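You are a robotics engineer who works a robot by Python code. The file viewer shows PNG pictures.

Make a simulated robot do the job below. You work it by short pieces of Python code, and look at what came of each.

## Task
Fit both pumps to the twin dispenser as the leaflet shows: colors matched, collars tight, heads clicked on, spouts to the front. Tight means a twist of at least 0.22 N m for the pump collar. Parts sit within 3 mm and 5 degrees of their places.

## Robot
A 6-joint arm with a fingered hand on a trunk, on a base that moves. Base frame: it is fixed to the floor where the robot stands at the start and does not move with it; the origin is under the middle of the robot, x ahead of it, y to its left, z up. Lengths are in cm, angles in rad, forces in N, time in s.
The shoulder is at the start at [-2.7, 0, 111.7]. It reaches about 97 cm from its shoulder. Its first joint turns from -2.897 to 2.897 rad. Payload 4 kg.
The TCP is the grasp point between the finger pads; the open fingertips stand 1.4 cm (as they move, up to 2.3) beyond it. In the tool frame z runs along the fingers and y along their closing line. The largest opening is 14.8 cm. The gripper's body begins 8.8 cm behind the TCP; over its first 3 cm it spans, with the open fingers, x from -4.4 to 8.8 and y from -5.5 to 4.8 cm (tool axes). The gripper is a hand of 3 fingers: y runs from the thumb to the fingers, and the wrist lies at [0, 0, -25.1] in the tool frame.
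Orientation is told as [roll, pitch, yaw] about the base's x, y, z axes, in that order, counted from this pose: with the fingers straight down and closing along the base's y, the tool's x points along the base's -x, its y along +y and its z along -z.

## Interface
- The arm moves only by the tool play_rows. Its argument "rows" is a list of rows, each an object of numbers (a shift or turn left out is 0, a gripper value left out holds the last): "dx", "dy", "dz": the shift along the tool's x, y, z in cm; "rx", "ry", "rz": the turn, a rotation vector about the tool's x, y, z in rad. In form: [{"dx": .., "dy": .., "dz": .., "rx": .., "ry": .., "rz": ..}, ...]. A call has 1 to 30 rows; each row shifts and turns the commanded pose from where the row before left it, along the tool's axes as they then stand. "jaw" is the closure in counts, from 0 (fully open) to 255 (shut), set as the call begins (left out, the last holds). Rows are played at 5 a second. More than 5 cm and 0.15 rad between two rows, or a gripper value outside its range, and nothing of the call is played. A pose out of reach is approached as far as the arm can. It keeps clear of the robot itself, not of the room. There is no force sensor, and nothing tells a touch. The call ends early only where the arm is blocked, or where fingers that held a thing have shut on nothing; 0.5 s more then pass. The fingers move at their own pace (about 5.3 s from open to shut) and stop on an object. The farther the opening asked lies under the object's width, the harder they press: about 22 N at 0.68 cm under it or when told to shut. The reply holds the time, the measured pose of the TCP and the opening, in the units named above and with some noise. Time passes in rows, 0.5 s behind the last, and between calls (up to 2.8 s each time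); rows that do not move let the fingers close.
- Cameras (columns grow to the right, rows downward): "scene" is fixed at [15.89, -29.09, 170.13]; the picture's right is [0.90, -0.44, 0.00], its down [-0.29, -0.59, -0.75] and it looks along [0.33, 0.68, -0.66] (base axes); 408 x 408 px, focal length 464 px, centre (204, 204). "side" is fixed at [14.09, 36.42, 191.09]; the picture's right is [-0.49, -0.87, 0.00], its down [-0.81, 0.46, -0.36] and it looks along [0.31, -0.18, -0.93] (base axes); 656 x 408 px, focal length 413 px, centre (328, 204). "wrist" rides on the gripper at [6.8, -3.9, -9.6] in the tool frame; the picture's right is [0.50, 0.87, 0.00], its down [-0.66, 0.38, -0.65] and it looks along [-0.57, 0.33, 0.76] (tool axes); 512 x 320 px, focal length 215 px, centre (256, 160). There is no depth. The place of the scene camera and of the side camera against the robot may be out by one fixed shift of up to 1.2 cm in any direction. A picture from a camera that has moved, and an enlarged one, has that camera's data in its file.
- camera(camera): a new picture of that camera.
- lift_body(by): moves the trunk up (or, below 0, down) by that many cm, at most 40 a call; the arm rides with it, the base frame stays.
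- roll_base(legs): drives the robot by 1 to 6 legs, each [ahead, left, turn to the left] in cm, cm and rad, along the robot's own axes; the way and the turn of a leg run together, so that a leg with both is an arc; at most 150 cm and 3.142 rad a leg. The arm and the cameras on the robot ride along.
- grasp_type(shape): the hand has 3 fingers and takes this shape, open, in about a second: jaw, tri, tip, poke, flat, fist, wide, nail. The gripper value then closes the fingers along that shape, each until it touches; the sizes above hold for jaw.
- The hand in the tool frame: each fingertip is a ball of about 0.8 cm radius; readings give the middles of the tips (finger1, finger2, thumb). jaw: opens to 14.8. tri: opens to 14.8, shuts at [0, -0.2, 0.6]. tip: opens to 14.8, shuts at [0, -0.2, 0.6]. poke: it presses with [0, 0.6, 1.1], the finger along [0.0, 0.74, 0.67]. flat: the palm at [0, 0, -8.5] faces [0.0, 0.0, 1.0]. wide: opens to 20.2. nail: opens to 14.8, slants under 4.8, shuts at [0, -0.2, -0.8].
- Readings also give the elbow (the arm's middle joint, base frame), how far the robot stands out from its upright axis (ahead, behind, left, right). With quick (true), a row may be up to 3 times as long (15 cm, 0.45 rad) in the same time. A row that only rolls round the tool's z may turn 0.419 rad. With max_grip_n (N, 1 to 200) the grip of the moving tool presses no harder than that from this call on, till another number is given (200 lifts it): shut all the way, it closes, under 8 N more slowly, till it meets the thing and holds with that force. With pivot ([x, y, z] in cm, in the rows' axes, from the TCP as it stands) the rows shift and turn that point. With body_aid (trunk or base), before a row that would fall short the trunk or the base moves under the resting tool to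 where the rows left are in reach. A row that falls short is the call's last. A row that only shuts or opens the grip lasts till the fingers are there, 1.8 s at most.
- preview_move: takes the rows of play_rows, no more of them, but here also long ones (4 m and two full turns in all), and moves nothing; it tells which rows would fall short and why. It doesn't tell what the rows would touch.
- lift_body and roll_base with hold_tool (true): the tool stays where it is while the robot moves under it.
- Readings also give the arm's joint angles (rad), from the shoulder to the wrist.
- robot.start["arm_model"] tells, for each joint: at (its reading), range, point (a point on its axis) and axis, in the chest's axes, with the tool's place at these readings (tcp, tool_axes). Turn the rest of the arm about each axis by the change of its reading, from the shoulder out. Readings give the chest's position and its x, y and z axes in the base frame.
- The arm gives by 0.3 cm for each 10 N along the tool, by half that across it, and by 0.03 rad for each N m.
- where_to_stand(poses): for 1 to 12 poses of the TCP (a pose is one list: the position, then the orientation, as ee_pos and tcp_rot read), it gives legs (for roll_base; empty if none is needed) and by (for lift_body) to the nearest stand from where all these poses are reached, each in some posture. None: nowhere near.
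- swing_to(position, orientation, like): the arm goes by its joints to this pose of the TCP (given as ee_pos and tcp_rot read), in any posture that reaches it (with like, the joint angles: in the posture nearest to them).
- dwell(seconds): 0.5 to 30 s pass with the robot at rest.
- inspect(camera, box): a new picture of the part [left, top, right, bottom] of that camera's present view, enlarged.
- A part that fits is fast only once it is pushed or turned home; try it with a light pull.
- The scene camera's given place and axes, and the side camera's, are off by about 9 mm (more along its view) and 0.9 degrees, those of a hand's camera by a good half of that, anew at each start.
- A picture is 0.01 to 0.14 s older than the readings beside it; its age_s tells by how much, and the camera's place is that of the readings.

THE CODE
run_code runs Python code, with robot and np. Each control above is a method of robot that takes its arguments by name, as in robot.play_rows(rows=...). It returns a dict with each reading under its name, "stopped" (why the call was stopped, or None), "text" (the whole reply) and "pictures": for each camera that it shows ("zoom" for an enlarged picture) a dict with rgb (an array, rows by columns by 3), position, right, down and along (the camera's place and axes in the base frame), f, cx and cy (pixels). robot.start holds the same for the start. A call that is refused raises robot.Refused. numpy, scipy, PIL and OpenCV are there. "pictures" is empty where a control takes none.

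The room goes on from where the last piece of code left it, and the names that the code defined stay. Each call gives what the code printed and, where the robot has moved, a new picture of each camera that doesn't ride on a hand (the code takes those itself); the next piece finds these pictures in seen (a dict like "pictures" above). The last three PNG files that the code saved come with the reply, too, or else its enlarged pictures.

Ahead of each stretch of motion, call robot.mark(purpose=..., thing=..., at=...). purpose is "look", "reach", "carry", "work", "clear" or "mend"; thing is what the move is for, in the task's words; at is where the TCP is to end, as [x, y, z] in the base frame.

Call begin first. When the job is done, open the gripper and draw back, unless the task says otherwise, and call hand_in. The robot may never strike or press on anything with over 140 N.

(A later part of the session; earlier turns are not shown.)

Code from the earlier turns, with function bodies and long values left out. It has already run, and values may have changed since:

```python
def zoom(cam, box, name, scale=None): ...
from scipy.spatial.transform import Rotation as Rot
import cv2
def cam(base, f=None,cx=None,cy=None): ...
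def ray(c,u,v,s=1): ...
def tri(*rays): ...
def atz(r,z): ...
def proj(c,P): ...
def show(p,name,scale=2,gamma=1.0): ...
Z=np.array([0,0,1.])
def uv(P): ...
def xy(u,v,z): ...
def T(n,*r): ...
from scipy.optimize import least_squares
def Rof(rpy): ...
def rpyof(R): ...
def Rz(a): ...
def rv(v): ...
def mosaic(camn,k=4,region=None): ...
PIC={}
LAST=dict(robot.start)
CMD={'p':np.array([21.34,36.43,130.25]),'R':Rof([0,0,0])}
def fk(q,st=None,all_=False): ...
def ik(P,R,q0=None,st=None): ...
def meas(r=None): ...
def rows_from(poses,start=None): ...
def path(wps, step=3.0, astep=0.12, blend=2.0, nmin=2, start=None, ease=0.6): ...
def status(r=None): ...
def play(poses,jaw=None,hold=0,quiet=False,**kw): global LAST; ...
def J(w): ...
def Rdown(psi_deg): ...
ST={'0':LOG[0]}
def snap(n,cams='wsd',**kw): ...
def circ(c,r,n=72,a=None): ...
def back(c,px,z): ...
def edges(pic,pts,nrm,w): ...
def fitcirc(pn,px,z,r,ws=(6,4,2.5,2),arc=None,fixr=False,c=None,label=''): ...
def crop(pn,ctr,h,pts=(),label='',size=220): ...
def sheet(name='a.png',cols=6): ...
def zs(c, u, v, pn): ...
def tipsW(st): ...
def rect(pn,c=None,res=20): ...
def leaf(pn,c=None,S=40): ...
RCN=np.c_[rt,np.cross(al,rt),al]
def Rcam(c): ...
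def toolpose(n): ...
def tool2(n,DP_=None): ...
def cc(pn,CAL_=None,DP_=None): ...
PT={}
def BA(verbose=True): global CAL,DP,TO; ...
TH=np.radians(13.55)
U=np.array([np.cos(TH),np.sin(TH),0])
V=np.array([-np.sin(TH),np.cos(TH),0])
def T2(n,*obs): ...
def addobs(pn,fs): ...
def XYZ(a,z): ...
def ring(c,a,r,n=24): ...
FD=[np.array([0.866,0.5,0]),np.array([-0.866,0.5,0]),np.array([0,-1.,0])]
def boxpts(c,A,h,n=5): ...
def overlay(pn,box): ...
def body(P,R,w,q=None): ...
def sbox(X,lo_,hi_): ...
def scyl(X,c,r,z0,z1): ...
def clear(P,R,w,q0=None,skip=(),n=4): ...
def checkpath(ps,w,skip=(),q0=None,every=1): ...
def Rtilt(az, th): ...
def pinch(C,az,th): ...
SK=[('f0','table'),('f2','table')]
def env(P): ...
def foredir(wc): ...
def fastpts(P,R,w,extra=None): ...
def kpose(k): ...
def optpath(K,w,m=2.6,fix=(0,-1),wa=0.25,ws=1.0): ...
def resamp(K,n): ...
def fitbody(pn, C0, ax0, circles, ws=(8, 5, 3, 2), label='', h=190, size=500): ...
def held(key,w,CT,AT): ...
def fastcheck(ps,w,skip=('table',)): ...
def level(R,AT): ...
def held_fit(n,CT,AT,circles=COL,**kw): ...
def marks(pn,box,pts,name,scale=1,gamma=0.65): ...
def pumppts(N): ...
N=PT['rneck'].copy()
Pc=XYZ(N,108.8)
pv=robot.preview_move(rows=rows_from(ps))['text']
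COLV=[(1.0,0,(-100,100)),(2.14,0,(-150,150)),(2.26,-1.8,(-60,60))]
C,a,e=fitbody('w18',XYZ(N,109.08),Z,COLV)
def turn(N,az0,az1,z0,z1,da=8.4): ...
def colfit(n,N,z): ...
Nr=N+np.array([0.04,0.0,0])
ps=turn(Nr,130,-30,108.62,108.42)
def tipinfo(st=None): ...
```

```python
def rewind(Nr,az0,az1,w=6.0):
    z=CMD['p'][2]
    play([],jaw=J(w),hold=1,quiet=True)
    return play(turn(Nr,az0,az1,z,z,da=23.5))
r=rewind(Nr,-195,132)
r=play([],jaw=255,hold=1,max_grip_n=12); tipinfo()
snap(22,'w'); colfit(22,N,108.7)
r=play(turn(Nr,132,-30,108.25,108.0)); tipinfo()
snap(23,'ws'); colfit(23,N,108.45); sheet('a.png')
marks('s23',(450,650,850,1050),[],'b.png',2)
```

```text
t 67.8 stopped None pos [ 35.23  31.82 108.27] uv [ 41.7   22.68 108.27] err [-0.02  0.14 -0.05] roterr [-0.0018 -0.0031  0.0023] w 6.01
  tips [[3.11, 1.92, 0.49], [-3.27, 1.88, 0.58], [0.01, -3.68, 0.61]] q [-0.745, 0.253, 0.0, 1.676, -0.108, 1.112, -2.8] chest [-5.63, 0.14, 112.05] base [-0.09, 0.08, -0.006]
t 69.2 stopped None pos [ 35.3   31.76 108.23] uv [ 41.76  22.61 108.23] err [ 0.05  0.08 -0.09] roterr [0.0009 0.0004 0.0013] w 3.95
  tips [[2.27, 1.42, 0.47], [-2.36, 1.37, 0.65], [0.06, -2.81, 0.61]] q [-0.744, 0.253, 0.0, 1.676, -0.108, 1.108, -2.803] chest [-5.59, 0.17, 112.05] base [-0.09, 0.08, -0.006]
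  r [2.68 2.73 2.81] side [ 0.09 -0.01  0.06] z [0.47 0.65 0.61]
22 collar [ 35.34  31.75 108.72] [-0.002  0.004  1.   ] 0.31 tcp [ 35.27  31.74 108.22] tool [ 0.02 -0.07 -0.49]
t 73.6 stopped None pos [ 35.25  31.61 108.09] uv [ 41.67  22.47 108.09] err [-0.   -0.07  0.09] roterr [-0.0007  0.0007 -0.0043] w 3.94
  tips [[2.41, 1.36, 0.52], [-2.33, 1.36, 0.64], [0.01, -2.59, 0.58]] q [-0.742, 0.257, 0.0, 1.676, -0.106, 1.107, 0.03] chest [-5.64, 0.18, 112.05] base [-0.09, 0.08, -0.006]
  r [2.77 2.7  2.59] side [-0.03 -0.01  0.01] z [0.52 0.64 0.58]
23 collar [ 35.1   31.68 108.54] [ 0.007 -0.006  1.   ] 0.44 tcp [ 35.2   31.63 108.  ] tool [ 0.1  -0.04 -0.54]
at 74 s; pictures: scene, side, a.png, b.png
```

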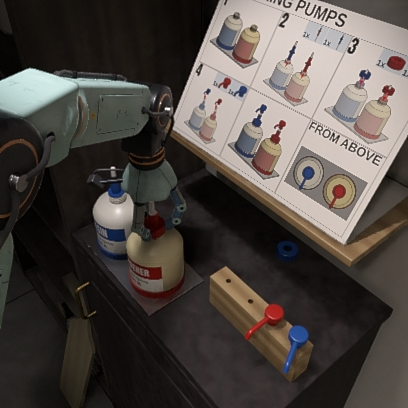

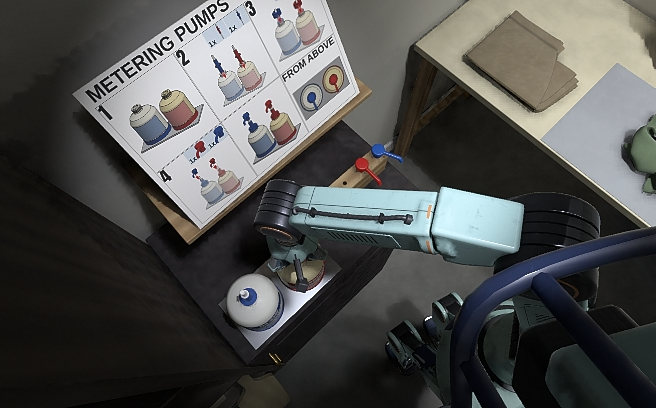

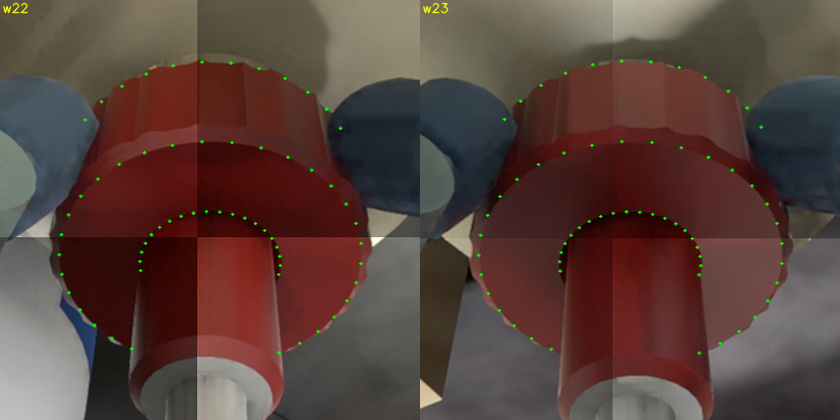

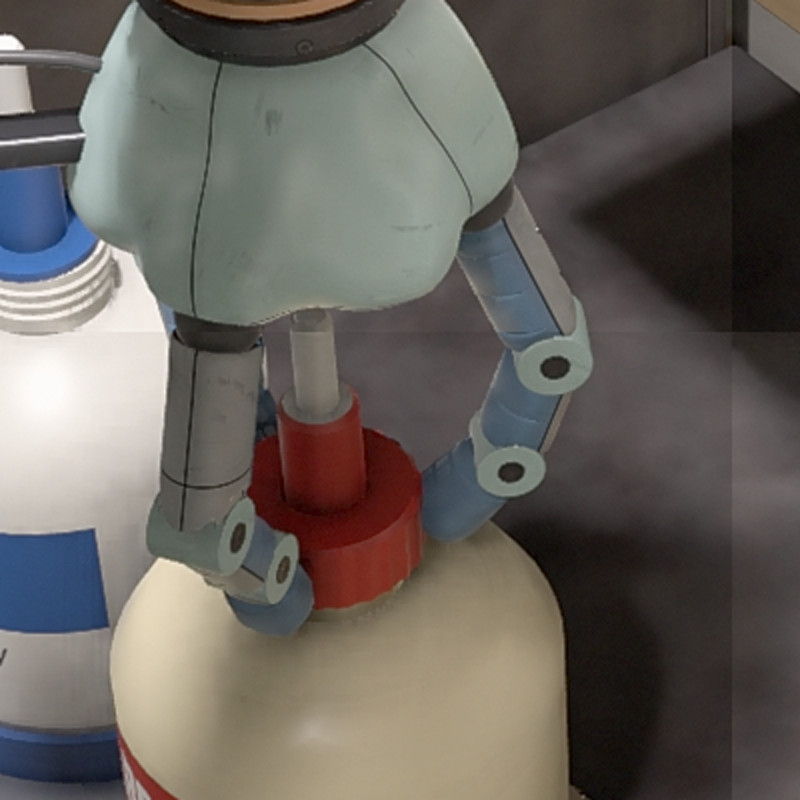

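```python
r=play(turn(Nr,-30,-195,108.0,107.82)); tipinfo()
snap(24,'ws'); colfit(23,N,108.5); colfit(24,N,108.3); sheet('a.png')
marks('s24',(450,650,850,1050),[],'b.png',2)
```

```text
t 78.0 stopped None pos [ 35.16  31.69 107.94] uv [ 41.61  22.57 107.94] err [-0.09  0.01  0.12] roterr [ 0.0007 -0.0028 -0.0017] w 3.92
  tips [[2.37, 1.35, 0.59], [-2.27, 1.32, 0.55], [0.07, -2.85, 0.63]] q [-0.744, 0.258, 0.0, 1.681, -0.108, 1.1, 2.911] chest [-5.62, 0.12, 112.05] base [-0.09, 0.08, -0.006]
  r [2.73 2.63 2.85] side [-0.02 -0.01  0.07] z [0.59 0.55 0.63]
23 collar [ 35.1   31.68 108.54] [ 0.007 -0.006  1.   ] 0.43 tcp [ 35.2   31.63 108.  ] tool [ 0.1  -0.04 -0.54]
24 collar [ 35.26  31.71 108.43] [-0.004 -0.     1.   ] 0.36 tcp [ 35.15  31.67 107.88] tool [ 0.07 -0.09 -0.55]
at 78 s; pictures: scene, side, a.png, b.png
```

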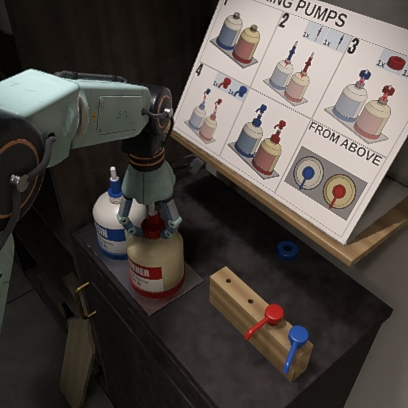

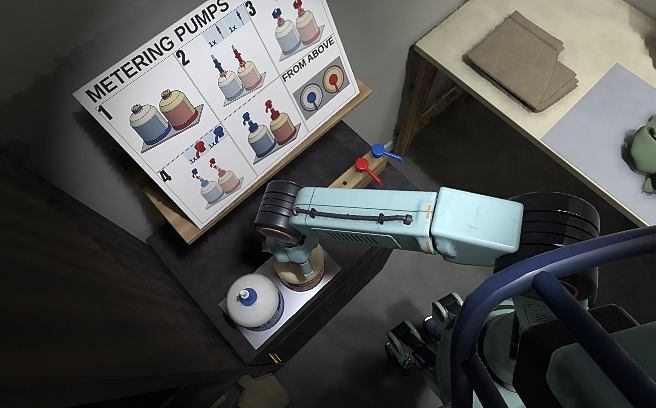

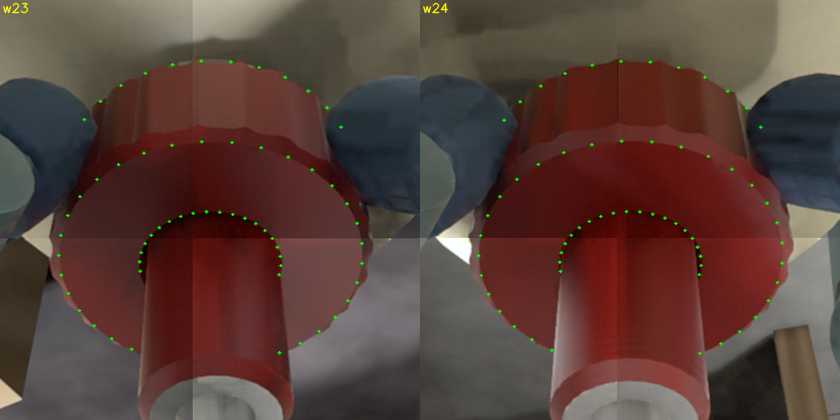

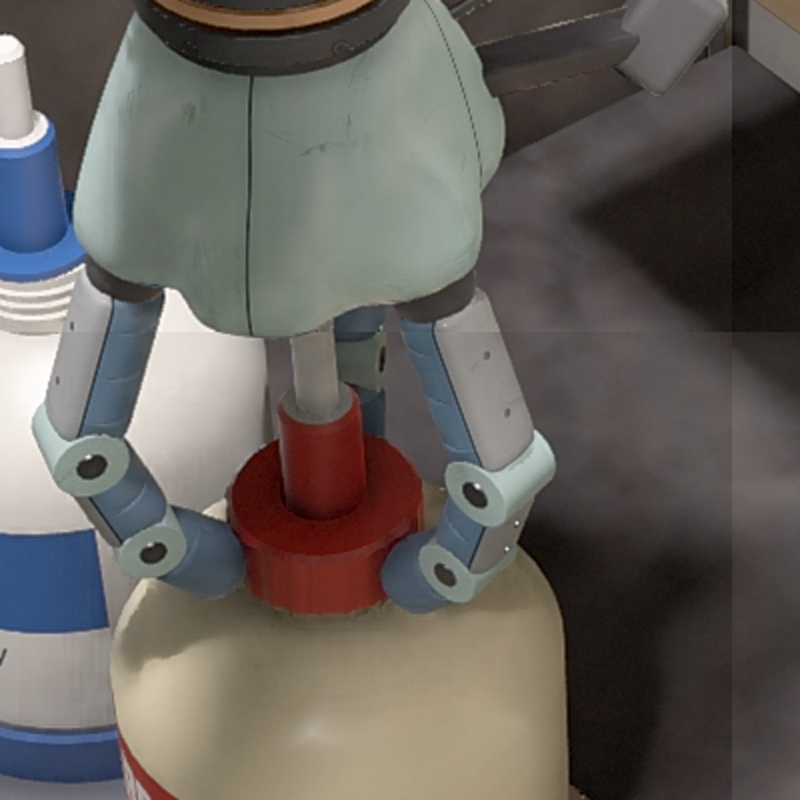

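```python
CMDz=CMD['p'][2]
r=rewind(Nr,-195,132)
r=play([],jaw=255,hold=1,max_grip_n=12); tipinfo()
snap(25,'w'); colfit(25,N,108.4)
r=play(turn(Nr,132,57,107.80,107.74)); tipinfo()
snap(26,'ws'); colfit(26,N,108.3); sheet('a.png')
```

```text
t 82.3 stopped None pos [ 35.17  31.59 107.71] uv [ 41.59  22.47 107.71] err [-0.08 -0.09 -0.11] roterr [0.0018 0.0009 0.0043] w 5.93
  tips [[3.28, 1.95, 0.62], [-3.33, 1.93, 0.57], [-0.03, -3.89, 0.58]] q [-0.742, 0.257, 0.0, 1.688, -0.105, 1.094, -2.808] chest [-5.62, 0.14, 112.05] base [-0.09, 0.08, -0.006]
t 83.9 stopped None pos [ 35.18  31.61 107.66] uv [ 41.61  22.49 107.66] err [-0.07 -0.07 -0.16] roterr [ 0.0018  0.0009 -0.0007] w 4.18
  tips [[2.29, 1.31, 0.48], [-2.36, 1.36, 0.49], [-0.03, -2.95, 0.59]] q [-0.742, 0.257, 0.0, 1.689, -0.105, 1.093, -2.801] chest [-5.61, 0.15, 112.05] base [-0.09, 0.08, -0.006]
  r [2.64 2.72 2.95] side [-0.01  0.   -0.03] z [0.48 0.49 0.59]
25 collar [ 35.34  31.65 108.34] [-0.005  0.003  1.   ] 0.3 tcp [ 35.16  31.57 107.58] tool [-0.   -0.2  -0.76]
t 86.1 stopped None pos [ 35.17  31.71 107.54] uv [ 41.62  22.59 107.54] err [-0.08  0.03 -0.2 ] roterr [ 0.0021 -0.0009  0.0003] w 4.11
  tips [[2.3, 1.37, 0.53], [-2.34, 1.35, 0.63], [-0.03, -2.95, 0.59]] q [-0.744, 0.257, 0.0, 1.691, -0.106, 1.087, -1.492] chest [-5.6, 0.18, 112.05] base [-0.09, 0.08, -0.006]
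  r [2.68 2.7  2.95] side [ 0.04  0.   -0.03] z [0.53 0.63 0.59]
26 collar [ 35.21  31.65 108.32] [-0.001  0.002  1.   ] 0.33 tcp [ 35.1   31.74 107.6 ] tool [-0.04 -0.14 -0.72]
at 86 s; pictures: scene, side, a.png
```

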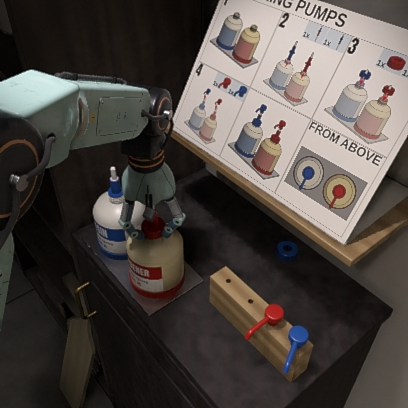

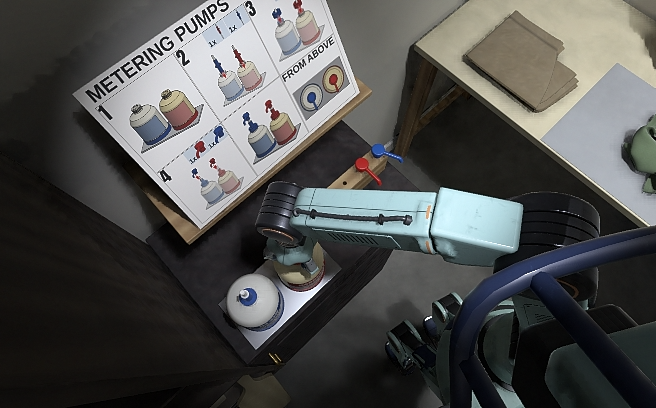

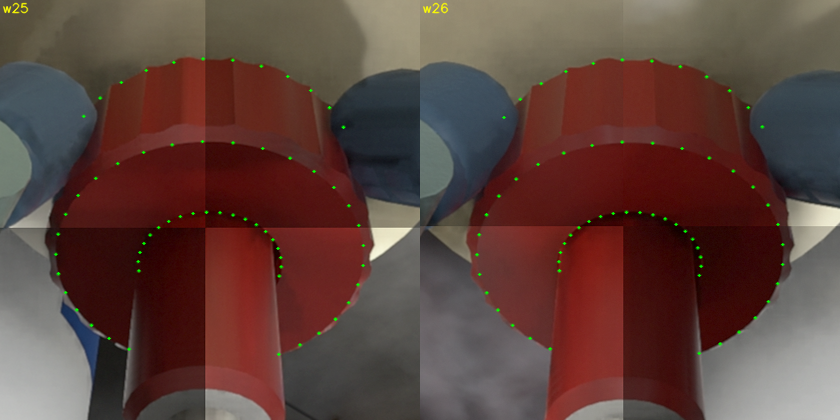

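```python
r=play(turn(Nr,57,-10,107.74,107.72)); tipinfo()
snap(27,'ws'); colfit(26,N,108.3); colfit(27,N,108.25); sheet('a.png')
```

```text
t 88.0 stopped None pos [ 35.28  31.98 107.48] uv [ 41.79  22.82 107.48] err [ 0.03  0.3  -0.24] roterr [0.     0.     0.0126] w 4.06
  tips [[1.96, 1.62, 0.52], [-1.83, 2.01, 0.46], [-0.03, -2.95, 0.59]] q [-0.745, 0.264, 0.0, 1.679, -0.106, 1.098, -0.333] chest [-5.68, 0.07, 112.04] base [-0.08, 0.08, -0.006]
  r [2.51 2.59 2.95] side [ 0.42 -0.83 -0.03] z [0.52 0.46 0.59]
26 collar [ 35.21  31.65 108.32] [-0.001  0.002  1.   ] 0.33 tcp [ 35.1   31.74 107.6 ] tool [-0.04 -0.14 -0.72]
27 collar [ 35.2   31.73 108.2 ] [-0.    -0.004  1.   ] 0.36 tcp [ 35.22  32.   107.53] tool [-0.1  -0.25 -0.67]
at 88 s; pictures: scene, side, a.png
```

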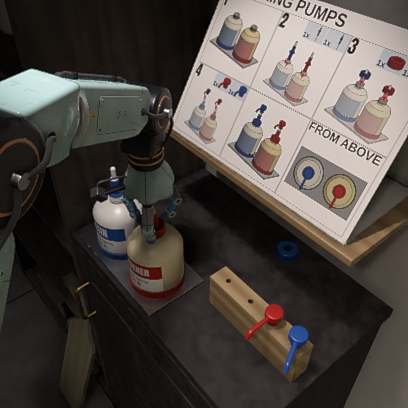

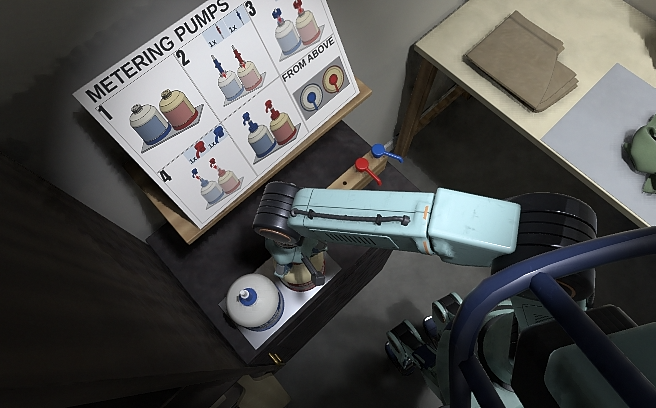

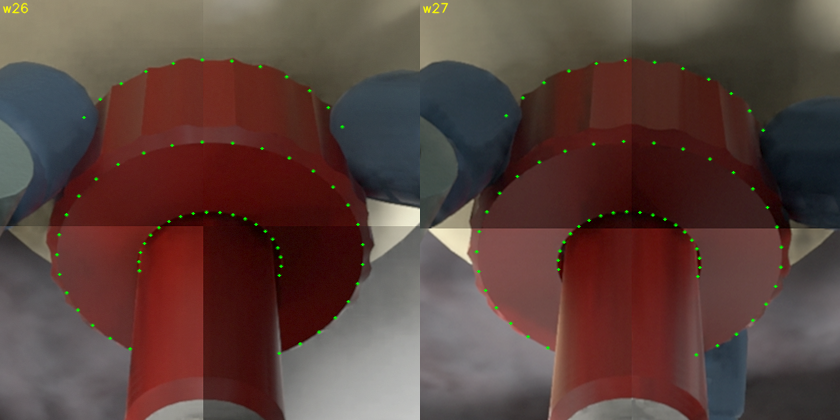

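```python
for n in range(18,28):
    n=str(n); c=PIC['w'+n]; R2=Rcam(c)@RCN.T; Rc=ST[n]['cmd'][1]; qc,_=ik(*ST[n]['cmd'],q0=ST[n]['joint angles'],st=ST['18'])
    print(n,'cam',Rot.from_matrix(R2@Rc.T).as_rotvec().round(4),'read',Rot.from_matrix(meas(ST[n])[1]@Rc.T).as_rotvec().round(4),'dq',(ST[n]['joint angles']-qc).round(4))
show(PIC['w27'],'a.png',0.6,0.7)
show(np.hstack([PIC[k]['rgb'][880:1270,450:830] for k in ('s7','s26','s27')]),'b.png',1.3,0.7)
```

```text
18 cam [ 0.001  -0.0006  0.0029] read [ 0.0012 -0.0027  0.0042] dq [-0.0031 -0.0005  0.     -0.0002 -0.0008 -0.0019  0.0004]
19 cam [ 0.002  -0.0003  0.0017] read [ 0.0026 -0.001   0.0022] dq [-0.0031 -0.0005  0.      0.0018 -0.0008 -0.0039  0.0044]
20 cam [ 0.0029  0.0013 -0.0012] read [ 0.0028 -0.0001 -0.0003] dq [-0.0032  0.0005  0.     -0.0038  0.0025  0.0007  0.0017]
21 cam [ 0.0016 -0.0043 -0.0044] read [ 0.0029 -0.0029 -0.0047] dq [-0.0036 -0.0006  0.     -0.     -0.0004 -0.0039  0.007 ]
22 cam [-0.0011 -0.0013  0.0019] read [0.0009 0.0004 0.0013] dq [-0.0036  0.0015  0.      0.0018 -0.0024 -0.0058  0.0025]
23 cam [-0.0022 -0.0003 -0.005 ] read [-0.0007  0.0007 -0.0043] dq [-0.002   0.0027  0.     -0.0037  0.      0.0016  0.0074]
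24 cam [-0.0008 -0.0006 -0.0034] read [ 0.0007 -0.0028 -0.0017] dq [-0.0046  0.0018  0.     -0.0013 -0.0018 -0.0009  0.0085]
25 cam [0.0014 0.0006 0.0002] read [ 0.0018  0.0009 -0.0007] dq [-0.0026  0.0008  0.      0.0066  0.0012 -0.0079  0.004 ]
26 cam [ 0.003  -0.0035  0.0016] read [ 0.0021 -0.0009  0.0003] dq [-0.0047  0.0003  0.      0.007   0.0003 -0.0117  0.0038]
27 cam [-0.0002  0.0013  0.0131] read [0.     0.     0.0126] dq [-0.0056  0.0071  0.     -0.0054  0.0003 -0.0002 -0.0068]
at 88 s; pictures: a.png, b.png
```

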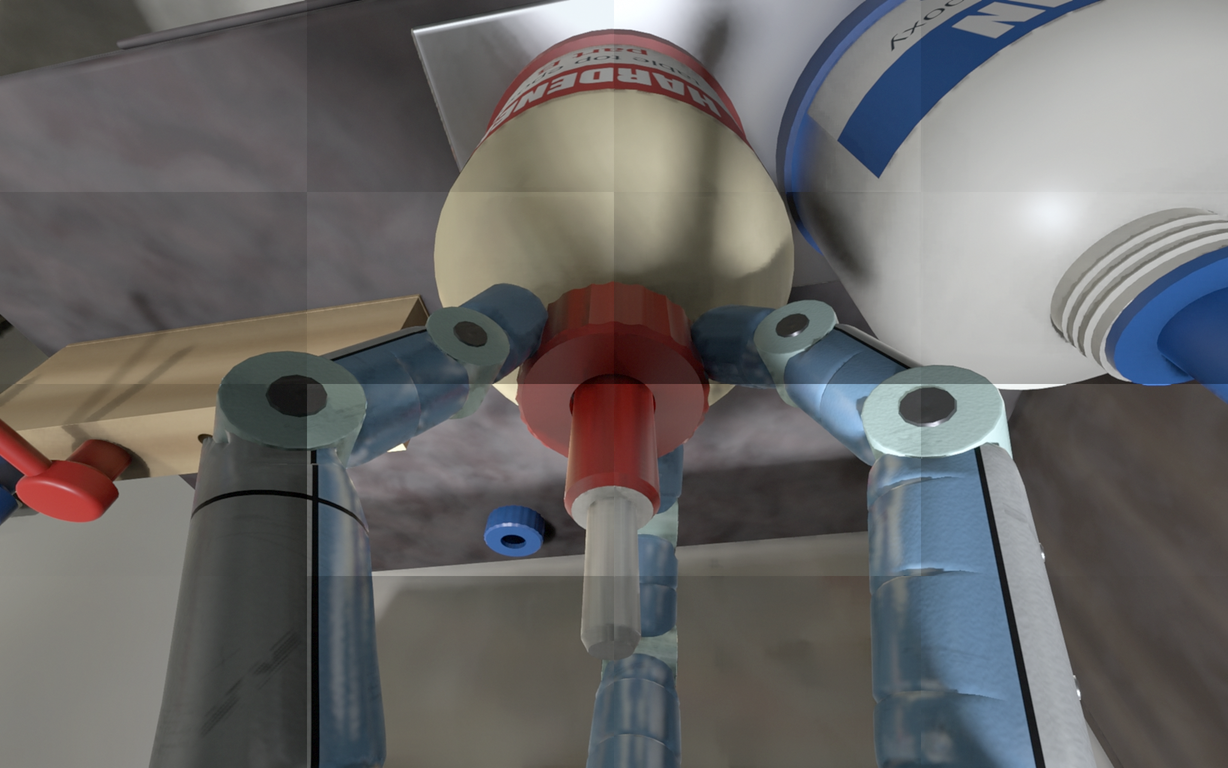

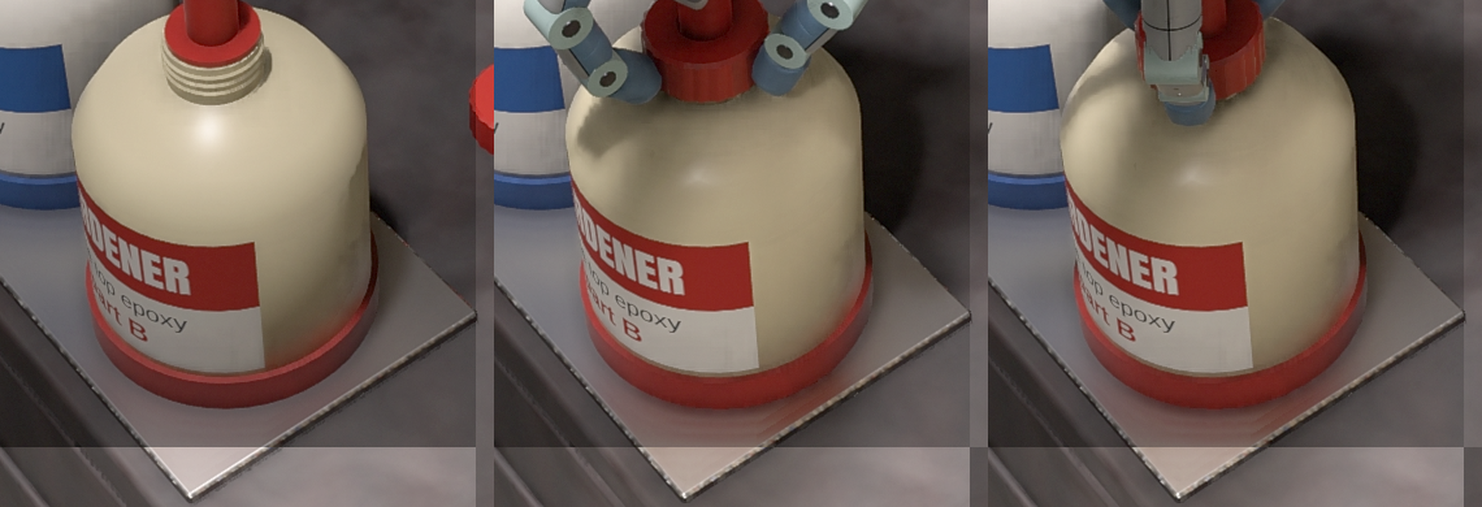

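```python
def unwrap(pn,C,a0,a1,res=4):
    # collar side and top rim against world azimuth
    c=cc(pn); A=np.radians(np.arange(a0,a1,1/res))+TH
    prof=[(r_,0) for r_ in np.linspace(1.9,2.14,10)]+[(2.14+t,-t) for t in np.linspace(0,0.13,8)]+[(2.27,z) for z in np.linspace(-0.13,-2.0,70)]
    Q=np.array([proj(c,circ(C+z*Z,r_,a=A)) for r_,z in prof]).astype(np.float32)-0.5
    im=cv2.remap(PIC[pn]['rgb'],Q[...,0],Q[...,1],cv2.INTER_CUBIC).astype(float)
    g=im.sum(2); g=(g-np.percentile(g[20:75],2))/(np.percentile(g[20:75],98)-np.percentile(g[20:75],2)); im=(np.clip(g,0,1)*255).astype(np.uint8)
    cv2.putText(im,pn,(2,40),0,0.5,255,1); return im
def one(pn,box):
    q=robot.inspect(camera={'w':'wrist','s':'scene','d':'side'}[pn[0]],box=box)['pictures']['zoom']; PIC[pn]=q; ST[pn[1:]]=LAST
one('w27b',[180,100,340,200])
r=play(turn(Nr,-10,-30,107.72,107.70,da=5)); tipinfo()
snap(28,'ws'); one('w28b',[180,100,340,200])
C1=colfit('27b',N,108.2); C2=colfit('28b',N,108.2); sheet('a.png')
show(np.vstack([unwrap('w27b',C1,100,220,8),unwrap('w28b',C2,100,220,8),unwrap('s27',XYZ(N,108.2),210,330,8),unwrap('s28',XYZ(N,108.2),210,330,8)]),'b.png',1.3)
def lag(n):
    n=str(n); c=PIC['w'+n]; R2=Rcam(c)@RCN.T; Rc=ST[n]['cmd'][1]; qc,_=ik(*ST[n]['cmd'],q0=ST[n]['joint angles'],st=ST['18'])
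    print(n,'cam',Rot.from_matrix(R2@Rc.T).as_rotvec().round(4),'read',Rot.from_matrix(meas(ST[n])[1]@Rc.T).as_rotvec().round(4),'dq',(ST[n]['joint angles']-qc).round(4))
lag(28)
```

```text
t 89.5 stopped None pos [ 35.01  32.21 107.61] uv [ 41.58  23.11 107.61] err [-0.24  0.53 -0.09] roterr [0.005  0.002  0.0187] w 4.07
  tips [[2.04, 1.09, 0.44], [-1.61, 2.34, 0.43], [-0.03, -2.95, 0.59]] q [-0.745, 0.262, 0.0, 1.682, -0.103, 1.093, 0.01] chest [-5.7, 0.11, 112.04] base [-0.09, 0.08, -0.006]
  r [2.31 2.56 2.95] side [-0.08 -1.22 -0.03] z [0.44 0.43 0.59]
27b collar [ 35.2   31.73 108.2 ] [ 0.002 -0.001  1.   ] 0.37 tcp [ 35.22  32.   107.53] tool [-0.1  -0.25 -0.67]
28b collar [ 35.14  31.82 108.27] [ 0.001 -0.005  1.   ] 0.37 tcp [ 35.09  32.18 107.62] tool [-0.28 -0.21 -0.66]
28 cam [ 0.0068 -0.0023  0.0164] read [0.005  0.002  0.0187] dq [-0.0056  0.0049  0.     -0.0026  0.0034 -0.0047 -0.0129]
at 89 s; pictures: scene, side, a.png, b.png
```

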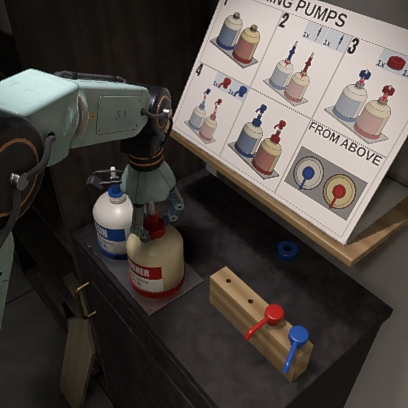

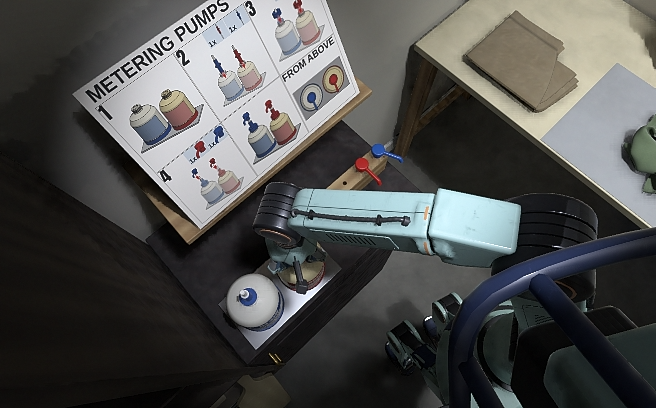

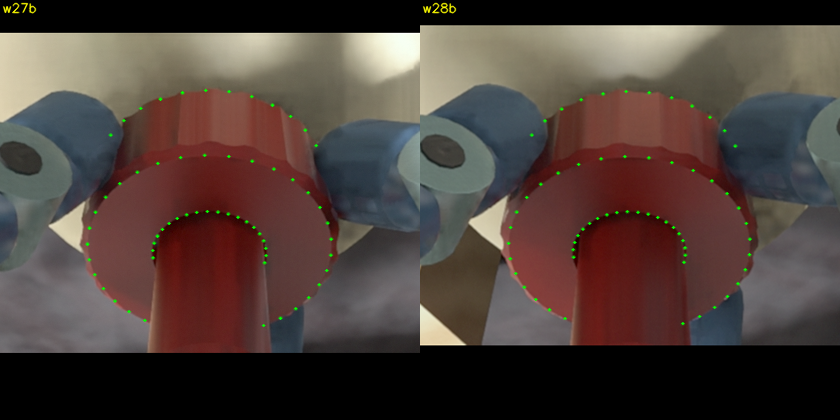

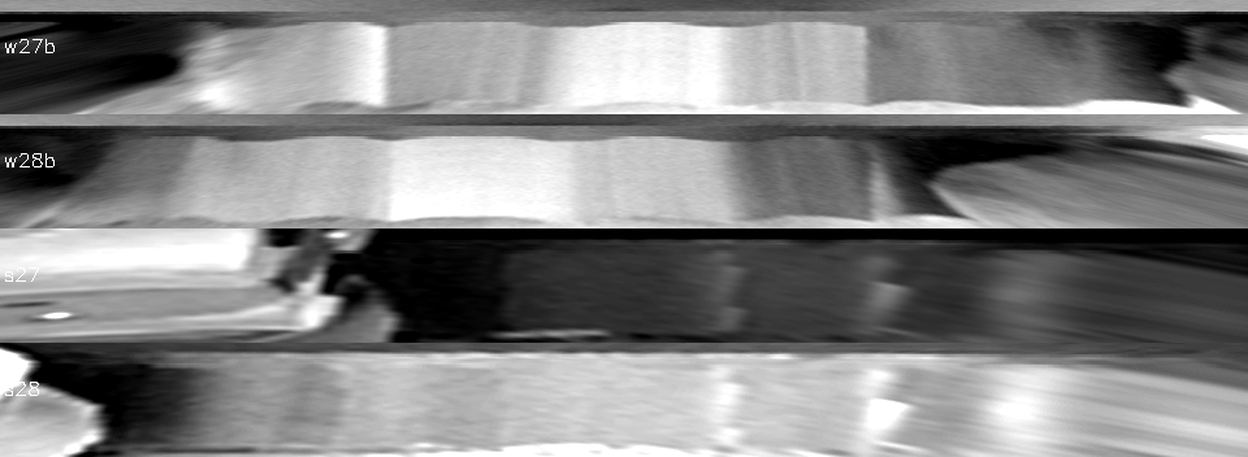

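```python
_env2=env
def env(P):
    E=_env2(P); X=np.c_[P@U,P@V,P[:,2]]; E['rpump']=np.minimum(E['rpump'],scyl(X,(41.65,22.6),2.3,106.4,108.3)); return E
q0=np.array([-0.8,0,0,2.1,0,0.3,-1.2])
for az in [15,25,33,42,50,60]:
    for z in [116,108.4]:
        P,R=pinch(XYZ(PT['bneck'],z),az,48); q0[4]=(az-42)/15; q0[6]=-1.2-q0[4]; o,q=clear(P,R,4.6,q0,skip=('bpump',),n=2); print(az,z,q.round(2),o)
for az,th in [(9,46),(9,47),(9,48),(10,47),(11,47)]:
    o,q=clear(*pinch(XYZ(PT['bcol'],93.65),az,th),6.6,[-0.37,0.62,0,1.7,0,-0.15,-1.1],skip=SK); print('blue',az,th,o,q.round(2))
print(uv(tri(ray(cc('w15'),600+207,50+657),ray(cc('w17'),700+95,200+630),ray(cc('w12'),574/.6,724/.6))[0]))
```

```text
15 116 [-1.15  0.07  0.    1.96 -1.15  0.62  0.39] [(5.5, 'f0', 'tall'), (6.9, 'palm', 'tall')]
15 108.4 [-1.13  0.17  0.    2.07 -1.47  0.55  0.76] [(1.9, 'f0', 'bbottle'), (1.9, 'f2', 'bbottle')]
25 116 [-1.08  0.02  0.    2.   -1.07  0.44  0.17] [(6.4, 'f0', 'tall'), (7.0, 'f2', 'rpump')]
25 108.4 [-1.06  0.13  0.    2.12 -1.58  0.36  0.7 ] [(1.9, 'f0', 'bbottle'), (1.9, 'f2', 'bbottle')]
33 116 [-1.02  0.    0.    2.02 -0.87  0.3  -0.16] [(6.8, 'f0', 'tall'), (6.8, 'f2', 'rpump')]
33 108.4 [-1.    0.11  0.    2.14 -1.68  0.21  0.67] [(1.9, 'f0', 'bbottle'), (1.9, 'f2', 'bbottle')]
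42 116 [-0.94 -0.01  0.    2.02 -0.25  0.21 -0.91] [(6.7, 'f2', 'rpump'), (7.1, 'f1', 'tall')]
42 108.4 [-0.92  0.1   0.    2.14  1.11 -0.04 -2.28] [(1.9, 'f0', 'bbottle'), (1.9, 'f2', 'bbottle')]
50 116 [-0.88 -0.    0.    2.01  0.42  0.26 -1.7 ] [(6.8, 'f1', 'tall'), (6.9, 'f2', 'rpump')]
50 108.4 [-0.85  0.1   0.    2.12  1.44  0.12 -2.74] [(1.9, 'f0', 'bbottle'), (1.9, 'f2', 'bbottle')]
60 116 [-0.8   0.02  0.    1.97  0.78  0.41 -2.2 ] [(5.9, 'cam', 'rpump'), (6.5, 'f1', 'tall')]
60 108.4 [-0.78  0.12  0.    2.08  1.29  0.31 -2.75] [(1.9, 'f0', 'bbottle'), (1.9, 'f2', 'bbottle')]
blue 9 46 [(1.5, 'wrist', 'shelf'), (1.7, 'fore', 'shelf'), (2.2, 'f1', 'wall'), (2.6, 'cam', 'table')] [-0.37  0.62  0.    1.68  0.12 -0.09 -1.23]
blue 9 47 [(2.0, 'fore', 'shelf'), (2.1, 'wrist', 'shelf'), (2.2, 'f1', 'wall'), (2.4, 'cam', 'table')] [-0.36  0.62  0.    1.69  0.08 -0.12 -1.19]
blue 9 48 [(2.2, 'cam', 'table'), (2.3, 'f1', 'wall'), (2.4, 'fore', 'shelf'), (2.6, 'wrist', 'shelf')] [-0.36  0.62  0.    1.71  0.06 -0.15 -1.16]
blue 10 47 [(1.6, 'fore', 'shelf'), (1.9, 'wrist', 'shelf'), (2.2, 'f1', 'wall'), (2.4, 'cam', 'table')] [-0.36  0.62  0.    1.69 -0.06 -0.12 -1.06]
blue 11 47 [(1.3, 'fore', 'shelf'), (1.4, 'wrist', 'shelf'), (2.2, 'f1', 'wall'), (2.4, 'cam', 'table')] [-0.35  0.62  0.    1.69 -0.21 -0.12 -0.93]
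[ 75.59  33.6  111.05]
at 89 s; pictures: none, as the robot has not moved
```

```python
def optpath(K,w,m=2.6,fix=(0,-1),wa=0.25,ws=1.0,plane=0):
    K=np.array(K,float); n=len(K); free=[i for i in range(n) if i not in [f%n for f in fix]]; W=np.array([1,1,1,wa,wa])
    def pen(k):
        P,R=kpose(k); X,rr=fastpts(P,R,w); E=env(X); f,nn=foredir(P-25.1*R[:,2]); s=R[:,2]@nn; c=np.cross(f,R[:,2])@nn
        return np.r_[np.array([max(0,(m if e!='table' else 0.2)-(d-rr).min()) for e,d in E.items()])*2.5,plane*s*np.exp(-(c/0.3)**2)]
    cache={}
    def res(x):
        Q=K.copy(); Q[free]=x.reshape(-1,5); out=[(np.diff(Q,2,axis=0)*W*ws).ravel(),(np.diff(Q,axis=0)*W*0.35).ravel()]
        for i in free:
            key=Q[i].tobytes()
            if key not in cache: cache[key]=pen(Q[i])
            out.append(cache[key])
        return np.concatenate(out)
    s=least_squares(res,K[free].ravel(),max_nfev=80); K[free]=s.x.reshape(-1,5); return K
PIN=-FD[1]*1.55+Z*0.56
Pg,Rg=pinch(XYZ(PT['bcol'],93.72),9.4,48); pre=uv(Pg)+[-1.2,-0.2,2.2]
K=resamp([[41.8,22.5,116.3,-18,3],[46,12,117,0,22],[52,8,109,8,40],[60,9,103,9,48],[*pre,9.4,48.5]],13)
K=optpath(K,7.0,m=2.9,plane=150); print(K.round(1)); KBLUE=K.copy()
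ps=path([(XYZ(N,110.5),Rtilt(-27,0))]+[kpose(k) for k in K],step=2.4,astep=0.1,blend=1.6); q=checkpath(ps,7.0,SK)
print(robot.preview_move(rows=rows_from(ps+[(Pg,Rg)]))['text'])
```

```text
[[ 41.8  22.5 116.3 -18.    3. ]
 [ 42.3  20.3 117.8 -10.2   5.7]
 [ 42.9  18.  118.2  -2.7   9.1]
 [ 43.6  15.8 117.2   4.2  13.4]
 [ 44.4  14.1 115.3  10.   18.5]
 [ 45.6  12.7 112.8  14.3  24.2]
 [ 47.1  11.7 110.1  16.4  30.6]
 [ 49.4  11.1 107.6  15.6  37.2]
 [ 52.6  10.7 105.8  13.5  43.1]
 [ 56.8  10.4 104.4  11.8  47.5]
 [ 61.7  10.2 103.1  10.7  49.1]
 [ 66.1  10.1 100.5   9.6  51.6]
 [ 67.1  10.   97.4   9.4  48.5]]
0 [ 41.7  22.5 108.8] [-0.74  0.25  1.66 -0.1   1.13  0.  ] [(1.1, 'f0', 'rpump'), (1.2, 'f2', 'rpump')]
1 [ 41.7  22.5 110.8] [-0.75  0.23  1.63 -0.11  1.17 -0.04] [(1.9, 'f0', 'rpump'), (1.9, 'f2', 'rpump')]
2 [ 41.7  22.5 113.1] [-0.76  0.21  1.6  -0.12  1.22 -0.09] [(2.8, 'f0', 'rpump'), (2.9, 'f2', 'rpump')]
3 [ 41.8  22.4 115.4] [-0.77  0.19  1.56 -0.14  1.26 -0.15] [(2.9, 'f0', 'rpump'), (3.1, 'f2', 'rpump')]
4 [ 42.   21.5 117. ] [-0.76  0.16  1.56 -0.15  1.27 -0.24] [(2.8, 'f0', 'rpump'), (4.3, 'f2', 'rpump')]
5 [ 42.4  20.  117.8] [-0.74  0.12  1.58 -0.17  1.25 -0.35] [(2.6, 'f0', 'rpump'), (5.7, 'f1', 'shelf')]
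6 [ 42.8  18.4 118. ] [-0.71  0.08  1.63 -0.18  1.2  -0.46] [(2.6, 'f0', 'rpump'), (5.3, 'f1', 'shelf')]
7 [ 43.2  16.9 117.7] [-0.68  0.05  1.69 -0.18  1.12 -0.57] [(2.6, 'f0', 'rpump'), (4.9, 'f1', 'shelf')]
8 [ 43.8  15.5 116.7] [-0.64  0.01  1.76 -0.18  1.01 -0.68] [(2.8, 'f0', 'rpump'), (4.5, 'f1', 'shelf')]
9 [ 44.4  14.2 115.3] [-0.59 -0.02  1.85 -0.17  0.88 -0.79] [(3.3, 'f0', 'rpump'), (4.0, 'f1', 'shelf')]
10 [ 45.3  13.1 113.5] [-0.54 -0.03  1.94 -0.14  0.72 -0.89] [(3.5, 'f1', 'shelf'), (4.2, 'f0', 'rpump')]
11 [ 46.3  12.3 111.6] [-0.5  -0.03  2.02 -0.1   0.55 -0.99] [(3.1, 'f1', 'shelf'), (4.3, 'f0', 'rpump')]
12 [ 47.6  11.6 109.7] [-0.46 -0.01  2.09 -0.06  0.39 -1.08] [(2.7, 'f1', 'shelf'), (4.1, 'f0', 'rbottle')]
13 [ 49.2  11.2 108. ] [-0.44  0.02  2.13 -0.01  0.22 -1.13] [(2.6, 'f1', 'shelf'), (3.6, 'f0', 'rbottle')]
14 [ 51.1  10.9 106.7] [-0.42  0.07  2.15  0.05  0.09 -1.19] [(2.7, 'f1', 'shelf'), (3.6, 'f2', 'rack')]
15 [ 53.2  10.7 105.7] [-0.41  0.13  2.14 -0.23 -0.02 -0.9 ] [(2.8, 'f1', 'shelf'), (3.3, 'f2', 'rack')]
16 [ 55.4  10.5 104.9] [-0.4   0.19  2.11 -0.04 -0.09 -1.08] [(2.8, 'palm', 'shelf'), (2.9, 'f1', 'shelf')]
17 [ 57.6  10.4 104.2] [-0.39  0.25  2.06 -0.03 -0.13 -1.09] [(2.3, 'palm', 'shelf'), (3.1, 'f1', 'shelf')]
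18 [ 59.9  10.3 103.6] [-0.38  0.3   2.   -0.02 -0.14 -1.1 ] [(2.1, 'palm', 'shelf'), (2.4, 'cam', 'rack')]
19 [ 62.1  10.2 102.8] [-0.38  0.36  1.94 -0.02 -0.15 -1.1 ] [(1.4, 'cam', 'rack'), (2.3, 'palm', 'shelf')]
20 [ 64.2  10.2 101.6] [-0.37  0.42  1.89 -0.01 -0.18 -1.1 ] [(-0.0, 'cam', 'rack'), (2.2, 'wrist', 'shelf')]
21 [ 65.9  10.1 100.2] [-0.37  0.48  1.83 -0.   -0.19 -1.11] [(1.3, 'cam', 'rack'), (2.4, 'wrist', 'shelf')]
22 [66.8 10.1 98.4] [-0.36  0.53  1.79  0.   -0.17 -1.11] [(2.1, 'cam', 'rack'), (2.5, 'wrist', 'shelf')]
23 [67.2 10.  97.4] [-0.36  0.55  1.76  0.01 -0.15 -1.12] [(2.2, 'wrist', 'shelf'), (2.5, 'cam', 'rack')]
every row is in reach
fingertips at the last pose, as now bent (base frame): [[62.8, 27.7, 93.9], [65.4, 27.9, 96.8], [64.6, 23.5, 93.7]]
at 89 s; pictures: scene, side
```

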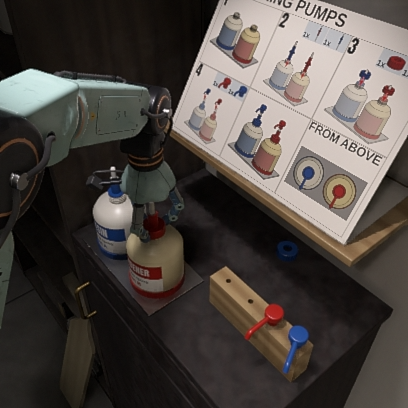

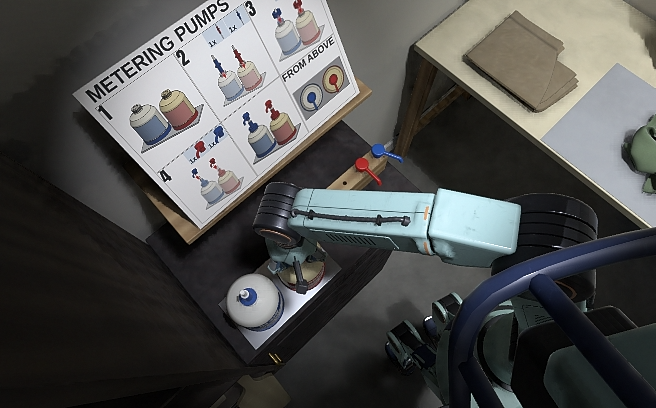

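```python
pre=uv(Pg)+[-0.8,0.3,1.9]
K=resamp([[41.8,22.5,116.3,-18,3],[43,17,117.5,0,11],[46,13,112,16,26],[52,13,106,16,42],[59,14.3,102,15,47],[65,13.5,99.5,13,48],[*pre,9.7,48]],24)
K=optpath(K,7.0,m=2.9,plane=150,ws=3.0); KBLUE=K.copy()
ps=path([(XYZ(N,110.5),Rtilt(-27,0))]+[kpose(k) for k in K],step=2.4,astep=0.1,blend=1.0); q=checkpath(ps,7.0,SK)
def dense(ps,k=3):
    out=[];prev=(CMD['p'],CMD['R'])
    for P,R in ps:
        w=Rot.from_matrix(R@prev[1].T).as_rotvec()
        out+=[(prev[0]+(P-prev[0])*t,rv(w*t)@prev[1]) for t in np.arange(1,k+1)/k]; prev=(P,R)
    return out
print(sorted(fastcheck(dense(ps)[6:],7.0))[:5])
print(robot.preview_move(rows=rows_from(ps+[(Pg,Rg)]))['text'][:50])
```

```text
0 [ 41.7  22.5 108.8] [-0.74  0.25  1.66 -0.1   1.13  0.  ] [(1.1, 'f0', 'rpump'), (1.2, 'f2', 'rpump')]
1 [ 41.7  22.5 110.8] [-0.75  0.23  1.63 -0.11  1.17 -0.04] [(1.9, 'f0', 'rpump'), (1.9, 'f2', 'rpump')]
2 [ 41.7  22.5 113.1] [-0.76  0.21  1.6  -0.12  1.22 -0.09] [(2.8, 'f0', 'rpump'), (2.9, 'f2', 'rpump')]
3 [ 41.8  22.5 115.4] [-0.77  0.19  1.56 -0.14  1.27 -0.14] [(3.0, 'f0', 'rpump'), (3.1, 'f2', 'rpump')]
4 [ 41.5  21.8 116.6] [-0.77  0.15  1.57 -0.15  1.27 -0.22] [(3.0, 'f0', 'rpump'), (3.9, 'f1', 'rpump')]
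5 [ 41.1  20.7 117. ] [-0.76  0.11  1.62 -0.16  1.24 -0.32] [(2.7, 'f0', 'rpump'), (4.3, 'f1', 'rpump')]
6 [ 40.8  19.5 117.2] [-0.74  0.07  1.67 -0.17  1.2  -0.43] [(2.7, 'f0', 'rpump'), (4.8, 'f1', 'rpump')]
7 [ 40.8  18.2 117.1] [-0.72  0.03  1.73 -0.18  1.14 -0.53] [(2.7, 'f0', 'rpump'), (5.3, 'f1', 'rpump')]
8 [ 41.1  16.9 116.5] [-0.69 -0.01  1.79 -0.18  1.06 -0.64] [(2.8, 'f0', 'rpump'), (5.9, 'f1', 'rpump')]
9 [ 41.8  15.7 115.6] [-0.65 -0.04  1.87 -0.17  0.94 -0.75] [(3.1, 'f0', 'rpump'), (6.6, 'f1', 'rpump')]
10 [ 42.8  14.5 114.2] [-0.6  -0.06  1.94 -0.16  0.8  -0.86] [(3.6, 'f0', 'rpump'), (5.8, 'f1', 'shelf')]
11 [ 44.   13.5 112.6] [-0.55 -0.07  2.02 -0.12  0.64 -0.97] [(3.9, 'f0', 'rpump'), (5.0, 'f1', 'shelf')]
12 [ 45.5  12.7 111. ] [-0.5  -0.06  2.09 -0.07  0.47 -1.06] [(3.7, 'f0', 'rpump'), (4.2, 'f0', 'rbottle')]
13 [ 47.1  12.1 109.4] [-0.46 -0.03  2.14 -0.02  0.3  -1.13] [(3.4, 'f1', 'shelf'), (3.5, 'f0', 'rbottle')]
14 [ 49.   11.6 108. ] [-0.44  0.01  2.18  0.03  0.14 -1.17] [(2.8, 'f1', 'shelf'), (3.1, 'f0', 'rbottle')]
15 [ 51.   11.3 106.9] [-0.43  0.06  2.2  -0.39 -0.01 -0.75] [(2.8, 'f1', 'shelf'), (3.4, 'f0', 'rbottle')]
16 [ 53.1  11.  106. ] [-0.42  0.12  2.19 -0.03 -0.13 -1.1 ] [(2.9, 'f1', 'shelf'), (3.4, 'f2', 'rack')]
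17 [ 55.4  10.8 105.4] [-0.4   0.18  2.16 -0.02 -0.21 -1.1 ] [(2.8, 'f1', 'shelf'), (3.2, 'palm', 'shelf')]
18 [ 57.6  10.6 105. ] [-0.4   0.24  2.11 -0.01 -0.26 -1.1 ] [(2.5, 'palm', 'shelf'), (2.7, 'f1', 'shelf')]
19 [ 60.   10.5 104.7] [-0.39  0.29  2.05 -0.01 -0.27 -1.1 ] [(2.0, 'palm', 'shelf'), (2.3, 'cam', 'rack')]
20 [ 62.3  10.4 104.4] [-0.38  0.34  1.98 -0.   -0.27 -1.11] [(1.7, 'cam', 'rack'), (1.9, 'palm', 'shelf')]
21 [ 64.5  10.4 103.6] [-0.38  0.4   1.92  0.   -0.28 -1.11] [(0.7, 'cam', 'rack'), (2.0, 'palm', 'shelf')]
22 [ 66.3  10.4 102.2] [-0.37  0.46  1.87  0.   -0.3  -1.11] [(1.7, 'cam', 'rack'), (2.5, 'wrist', 'shelf')]
23 [ 67.3  10.4 100.2] [-0.37  0.51  1.82 -0.   -0.27 -1.11] [(2.6, 'cam', 'rack'), (2.8, 'wrist', 'shelf')]
24 [67.5 10.5 98.2] [-0.37  0.55  1.77  0.01 -0.19 -1.12] [(2.3, 'wrist', 'shelf'), (2.9, 'cam', 'rack')]
25 [67.6 10.5 97.2] [-0.37  0.57  1.74  0.03 -0.13 -1.14] [(1.9, 'wrist', 'shelf'), (2.9, 'cam', 'rack')]
[(0.7, 'rack', 59), (0.7, 'rack', 60), (1.0, 'rack', 58), (1.2, 'rack', 61), (1.4, 'rack', 57)]
every row is in reach
fingertips at the last pose,
at 89 s; pictures: scene, side
```

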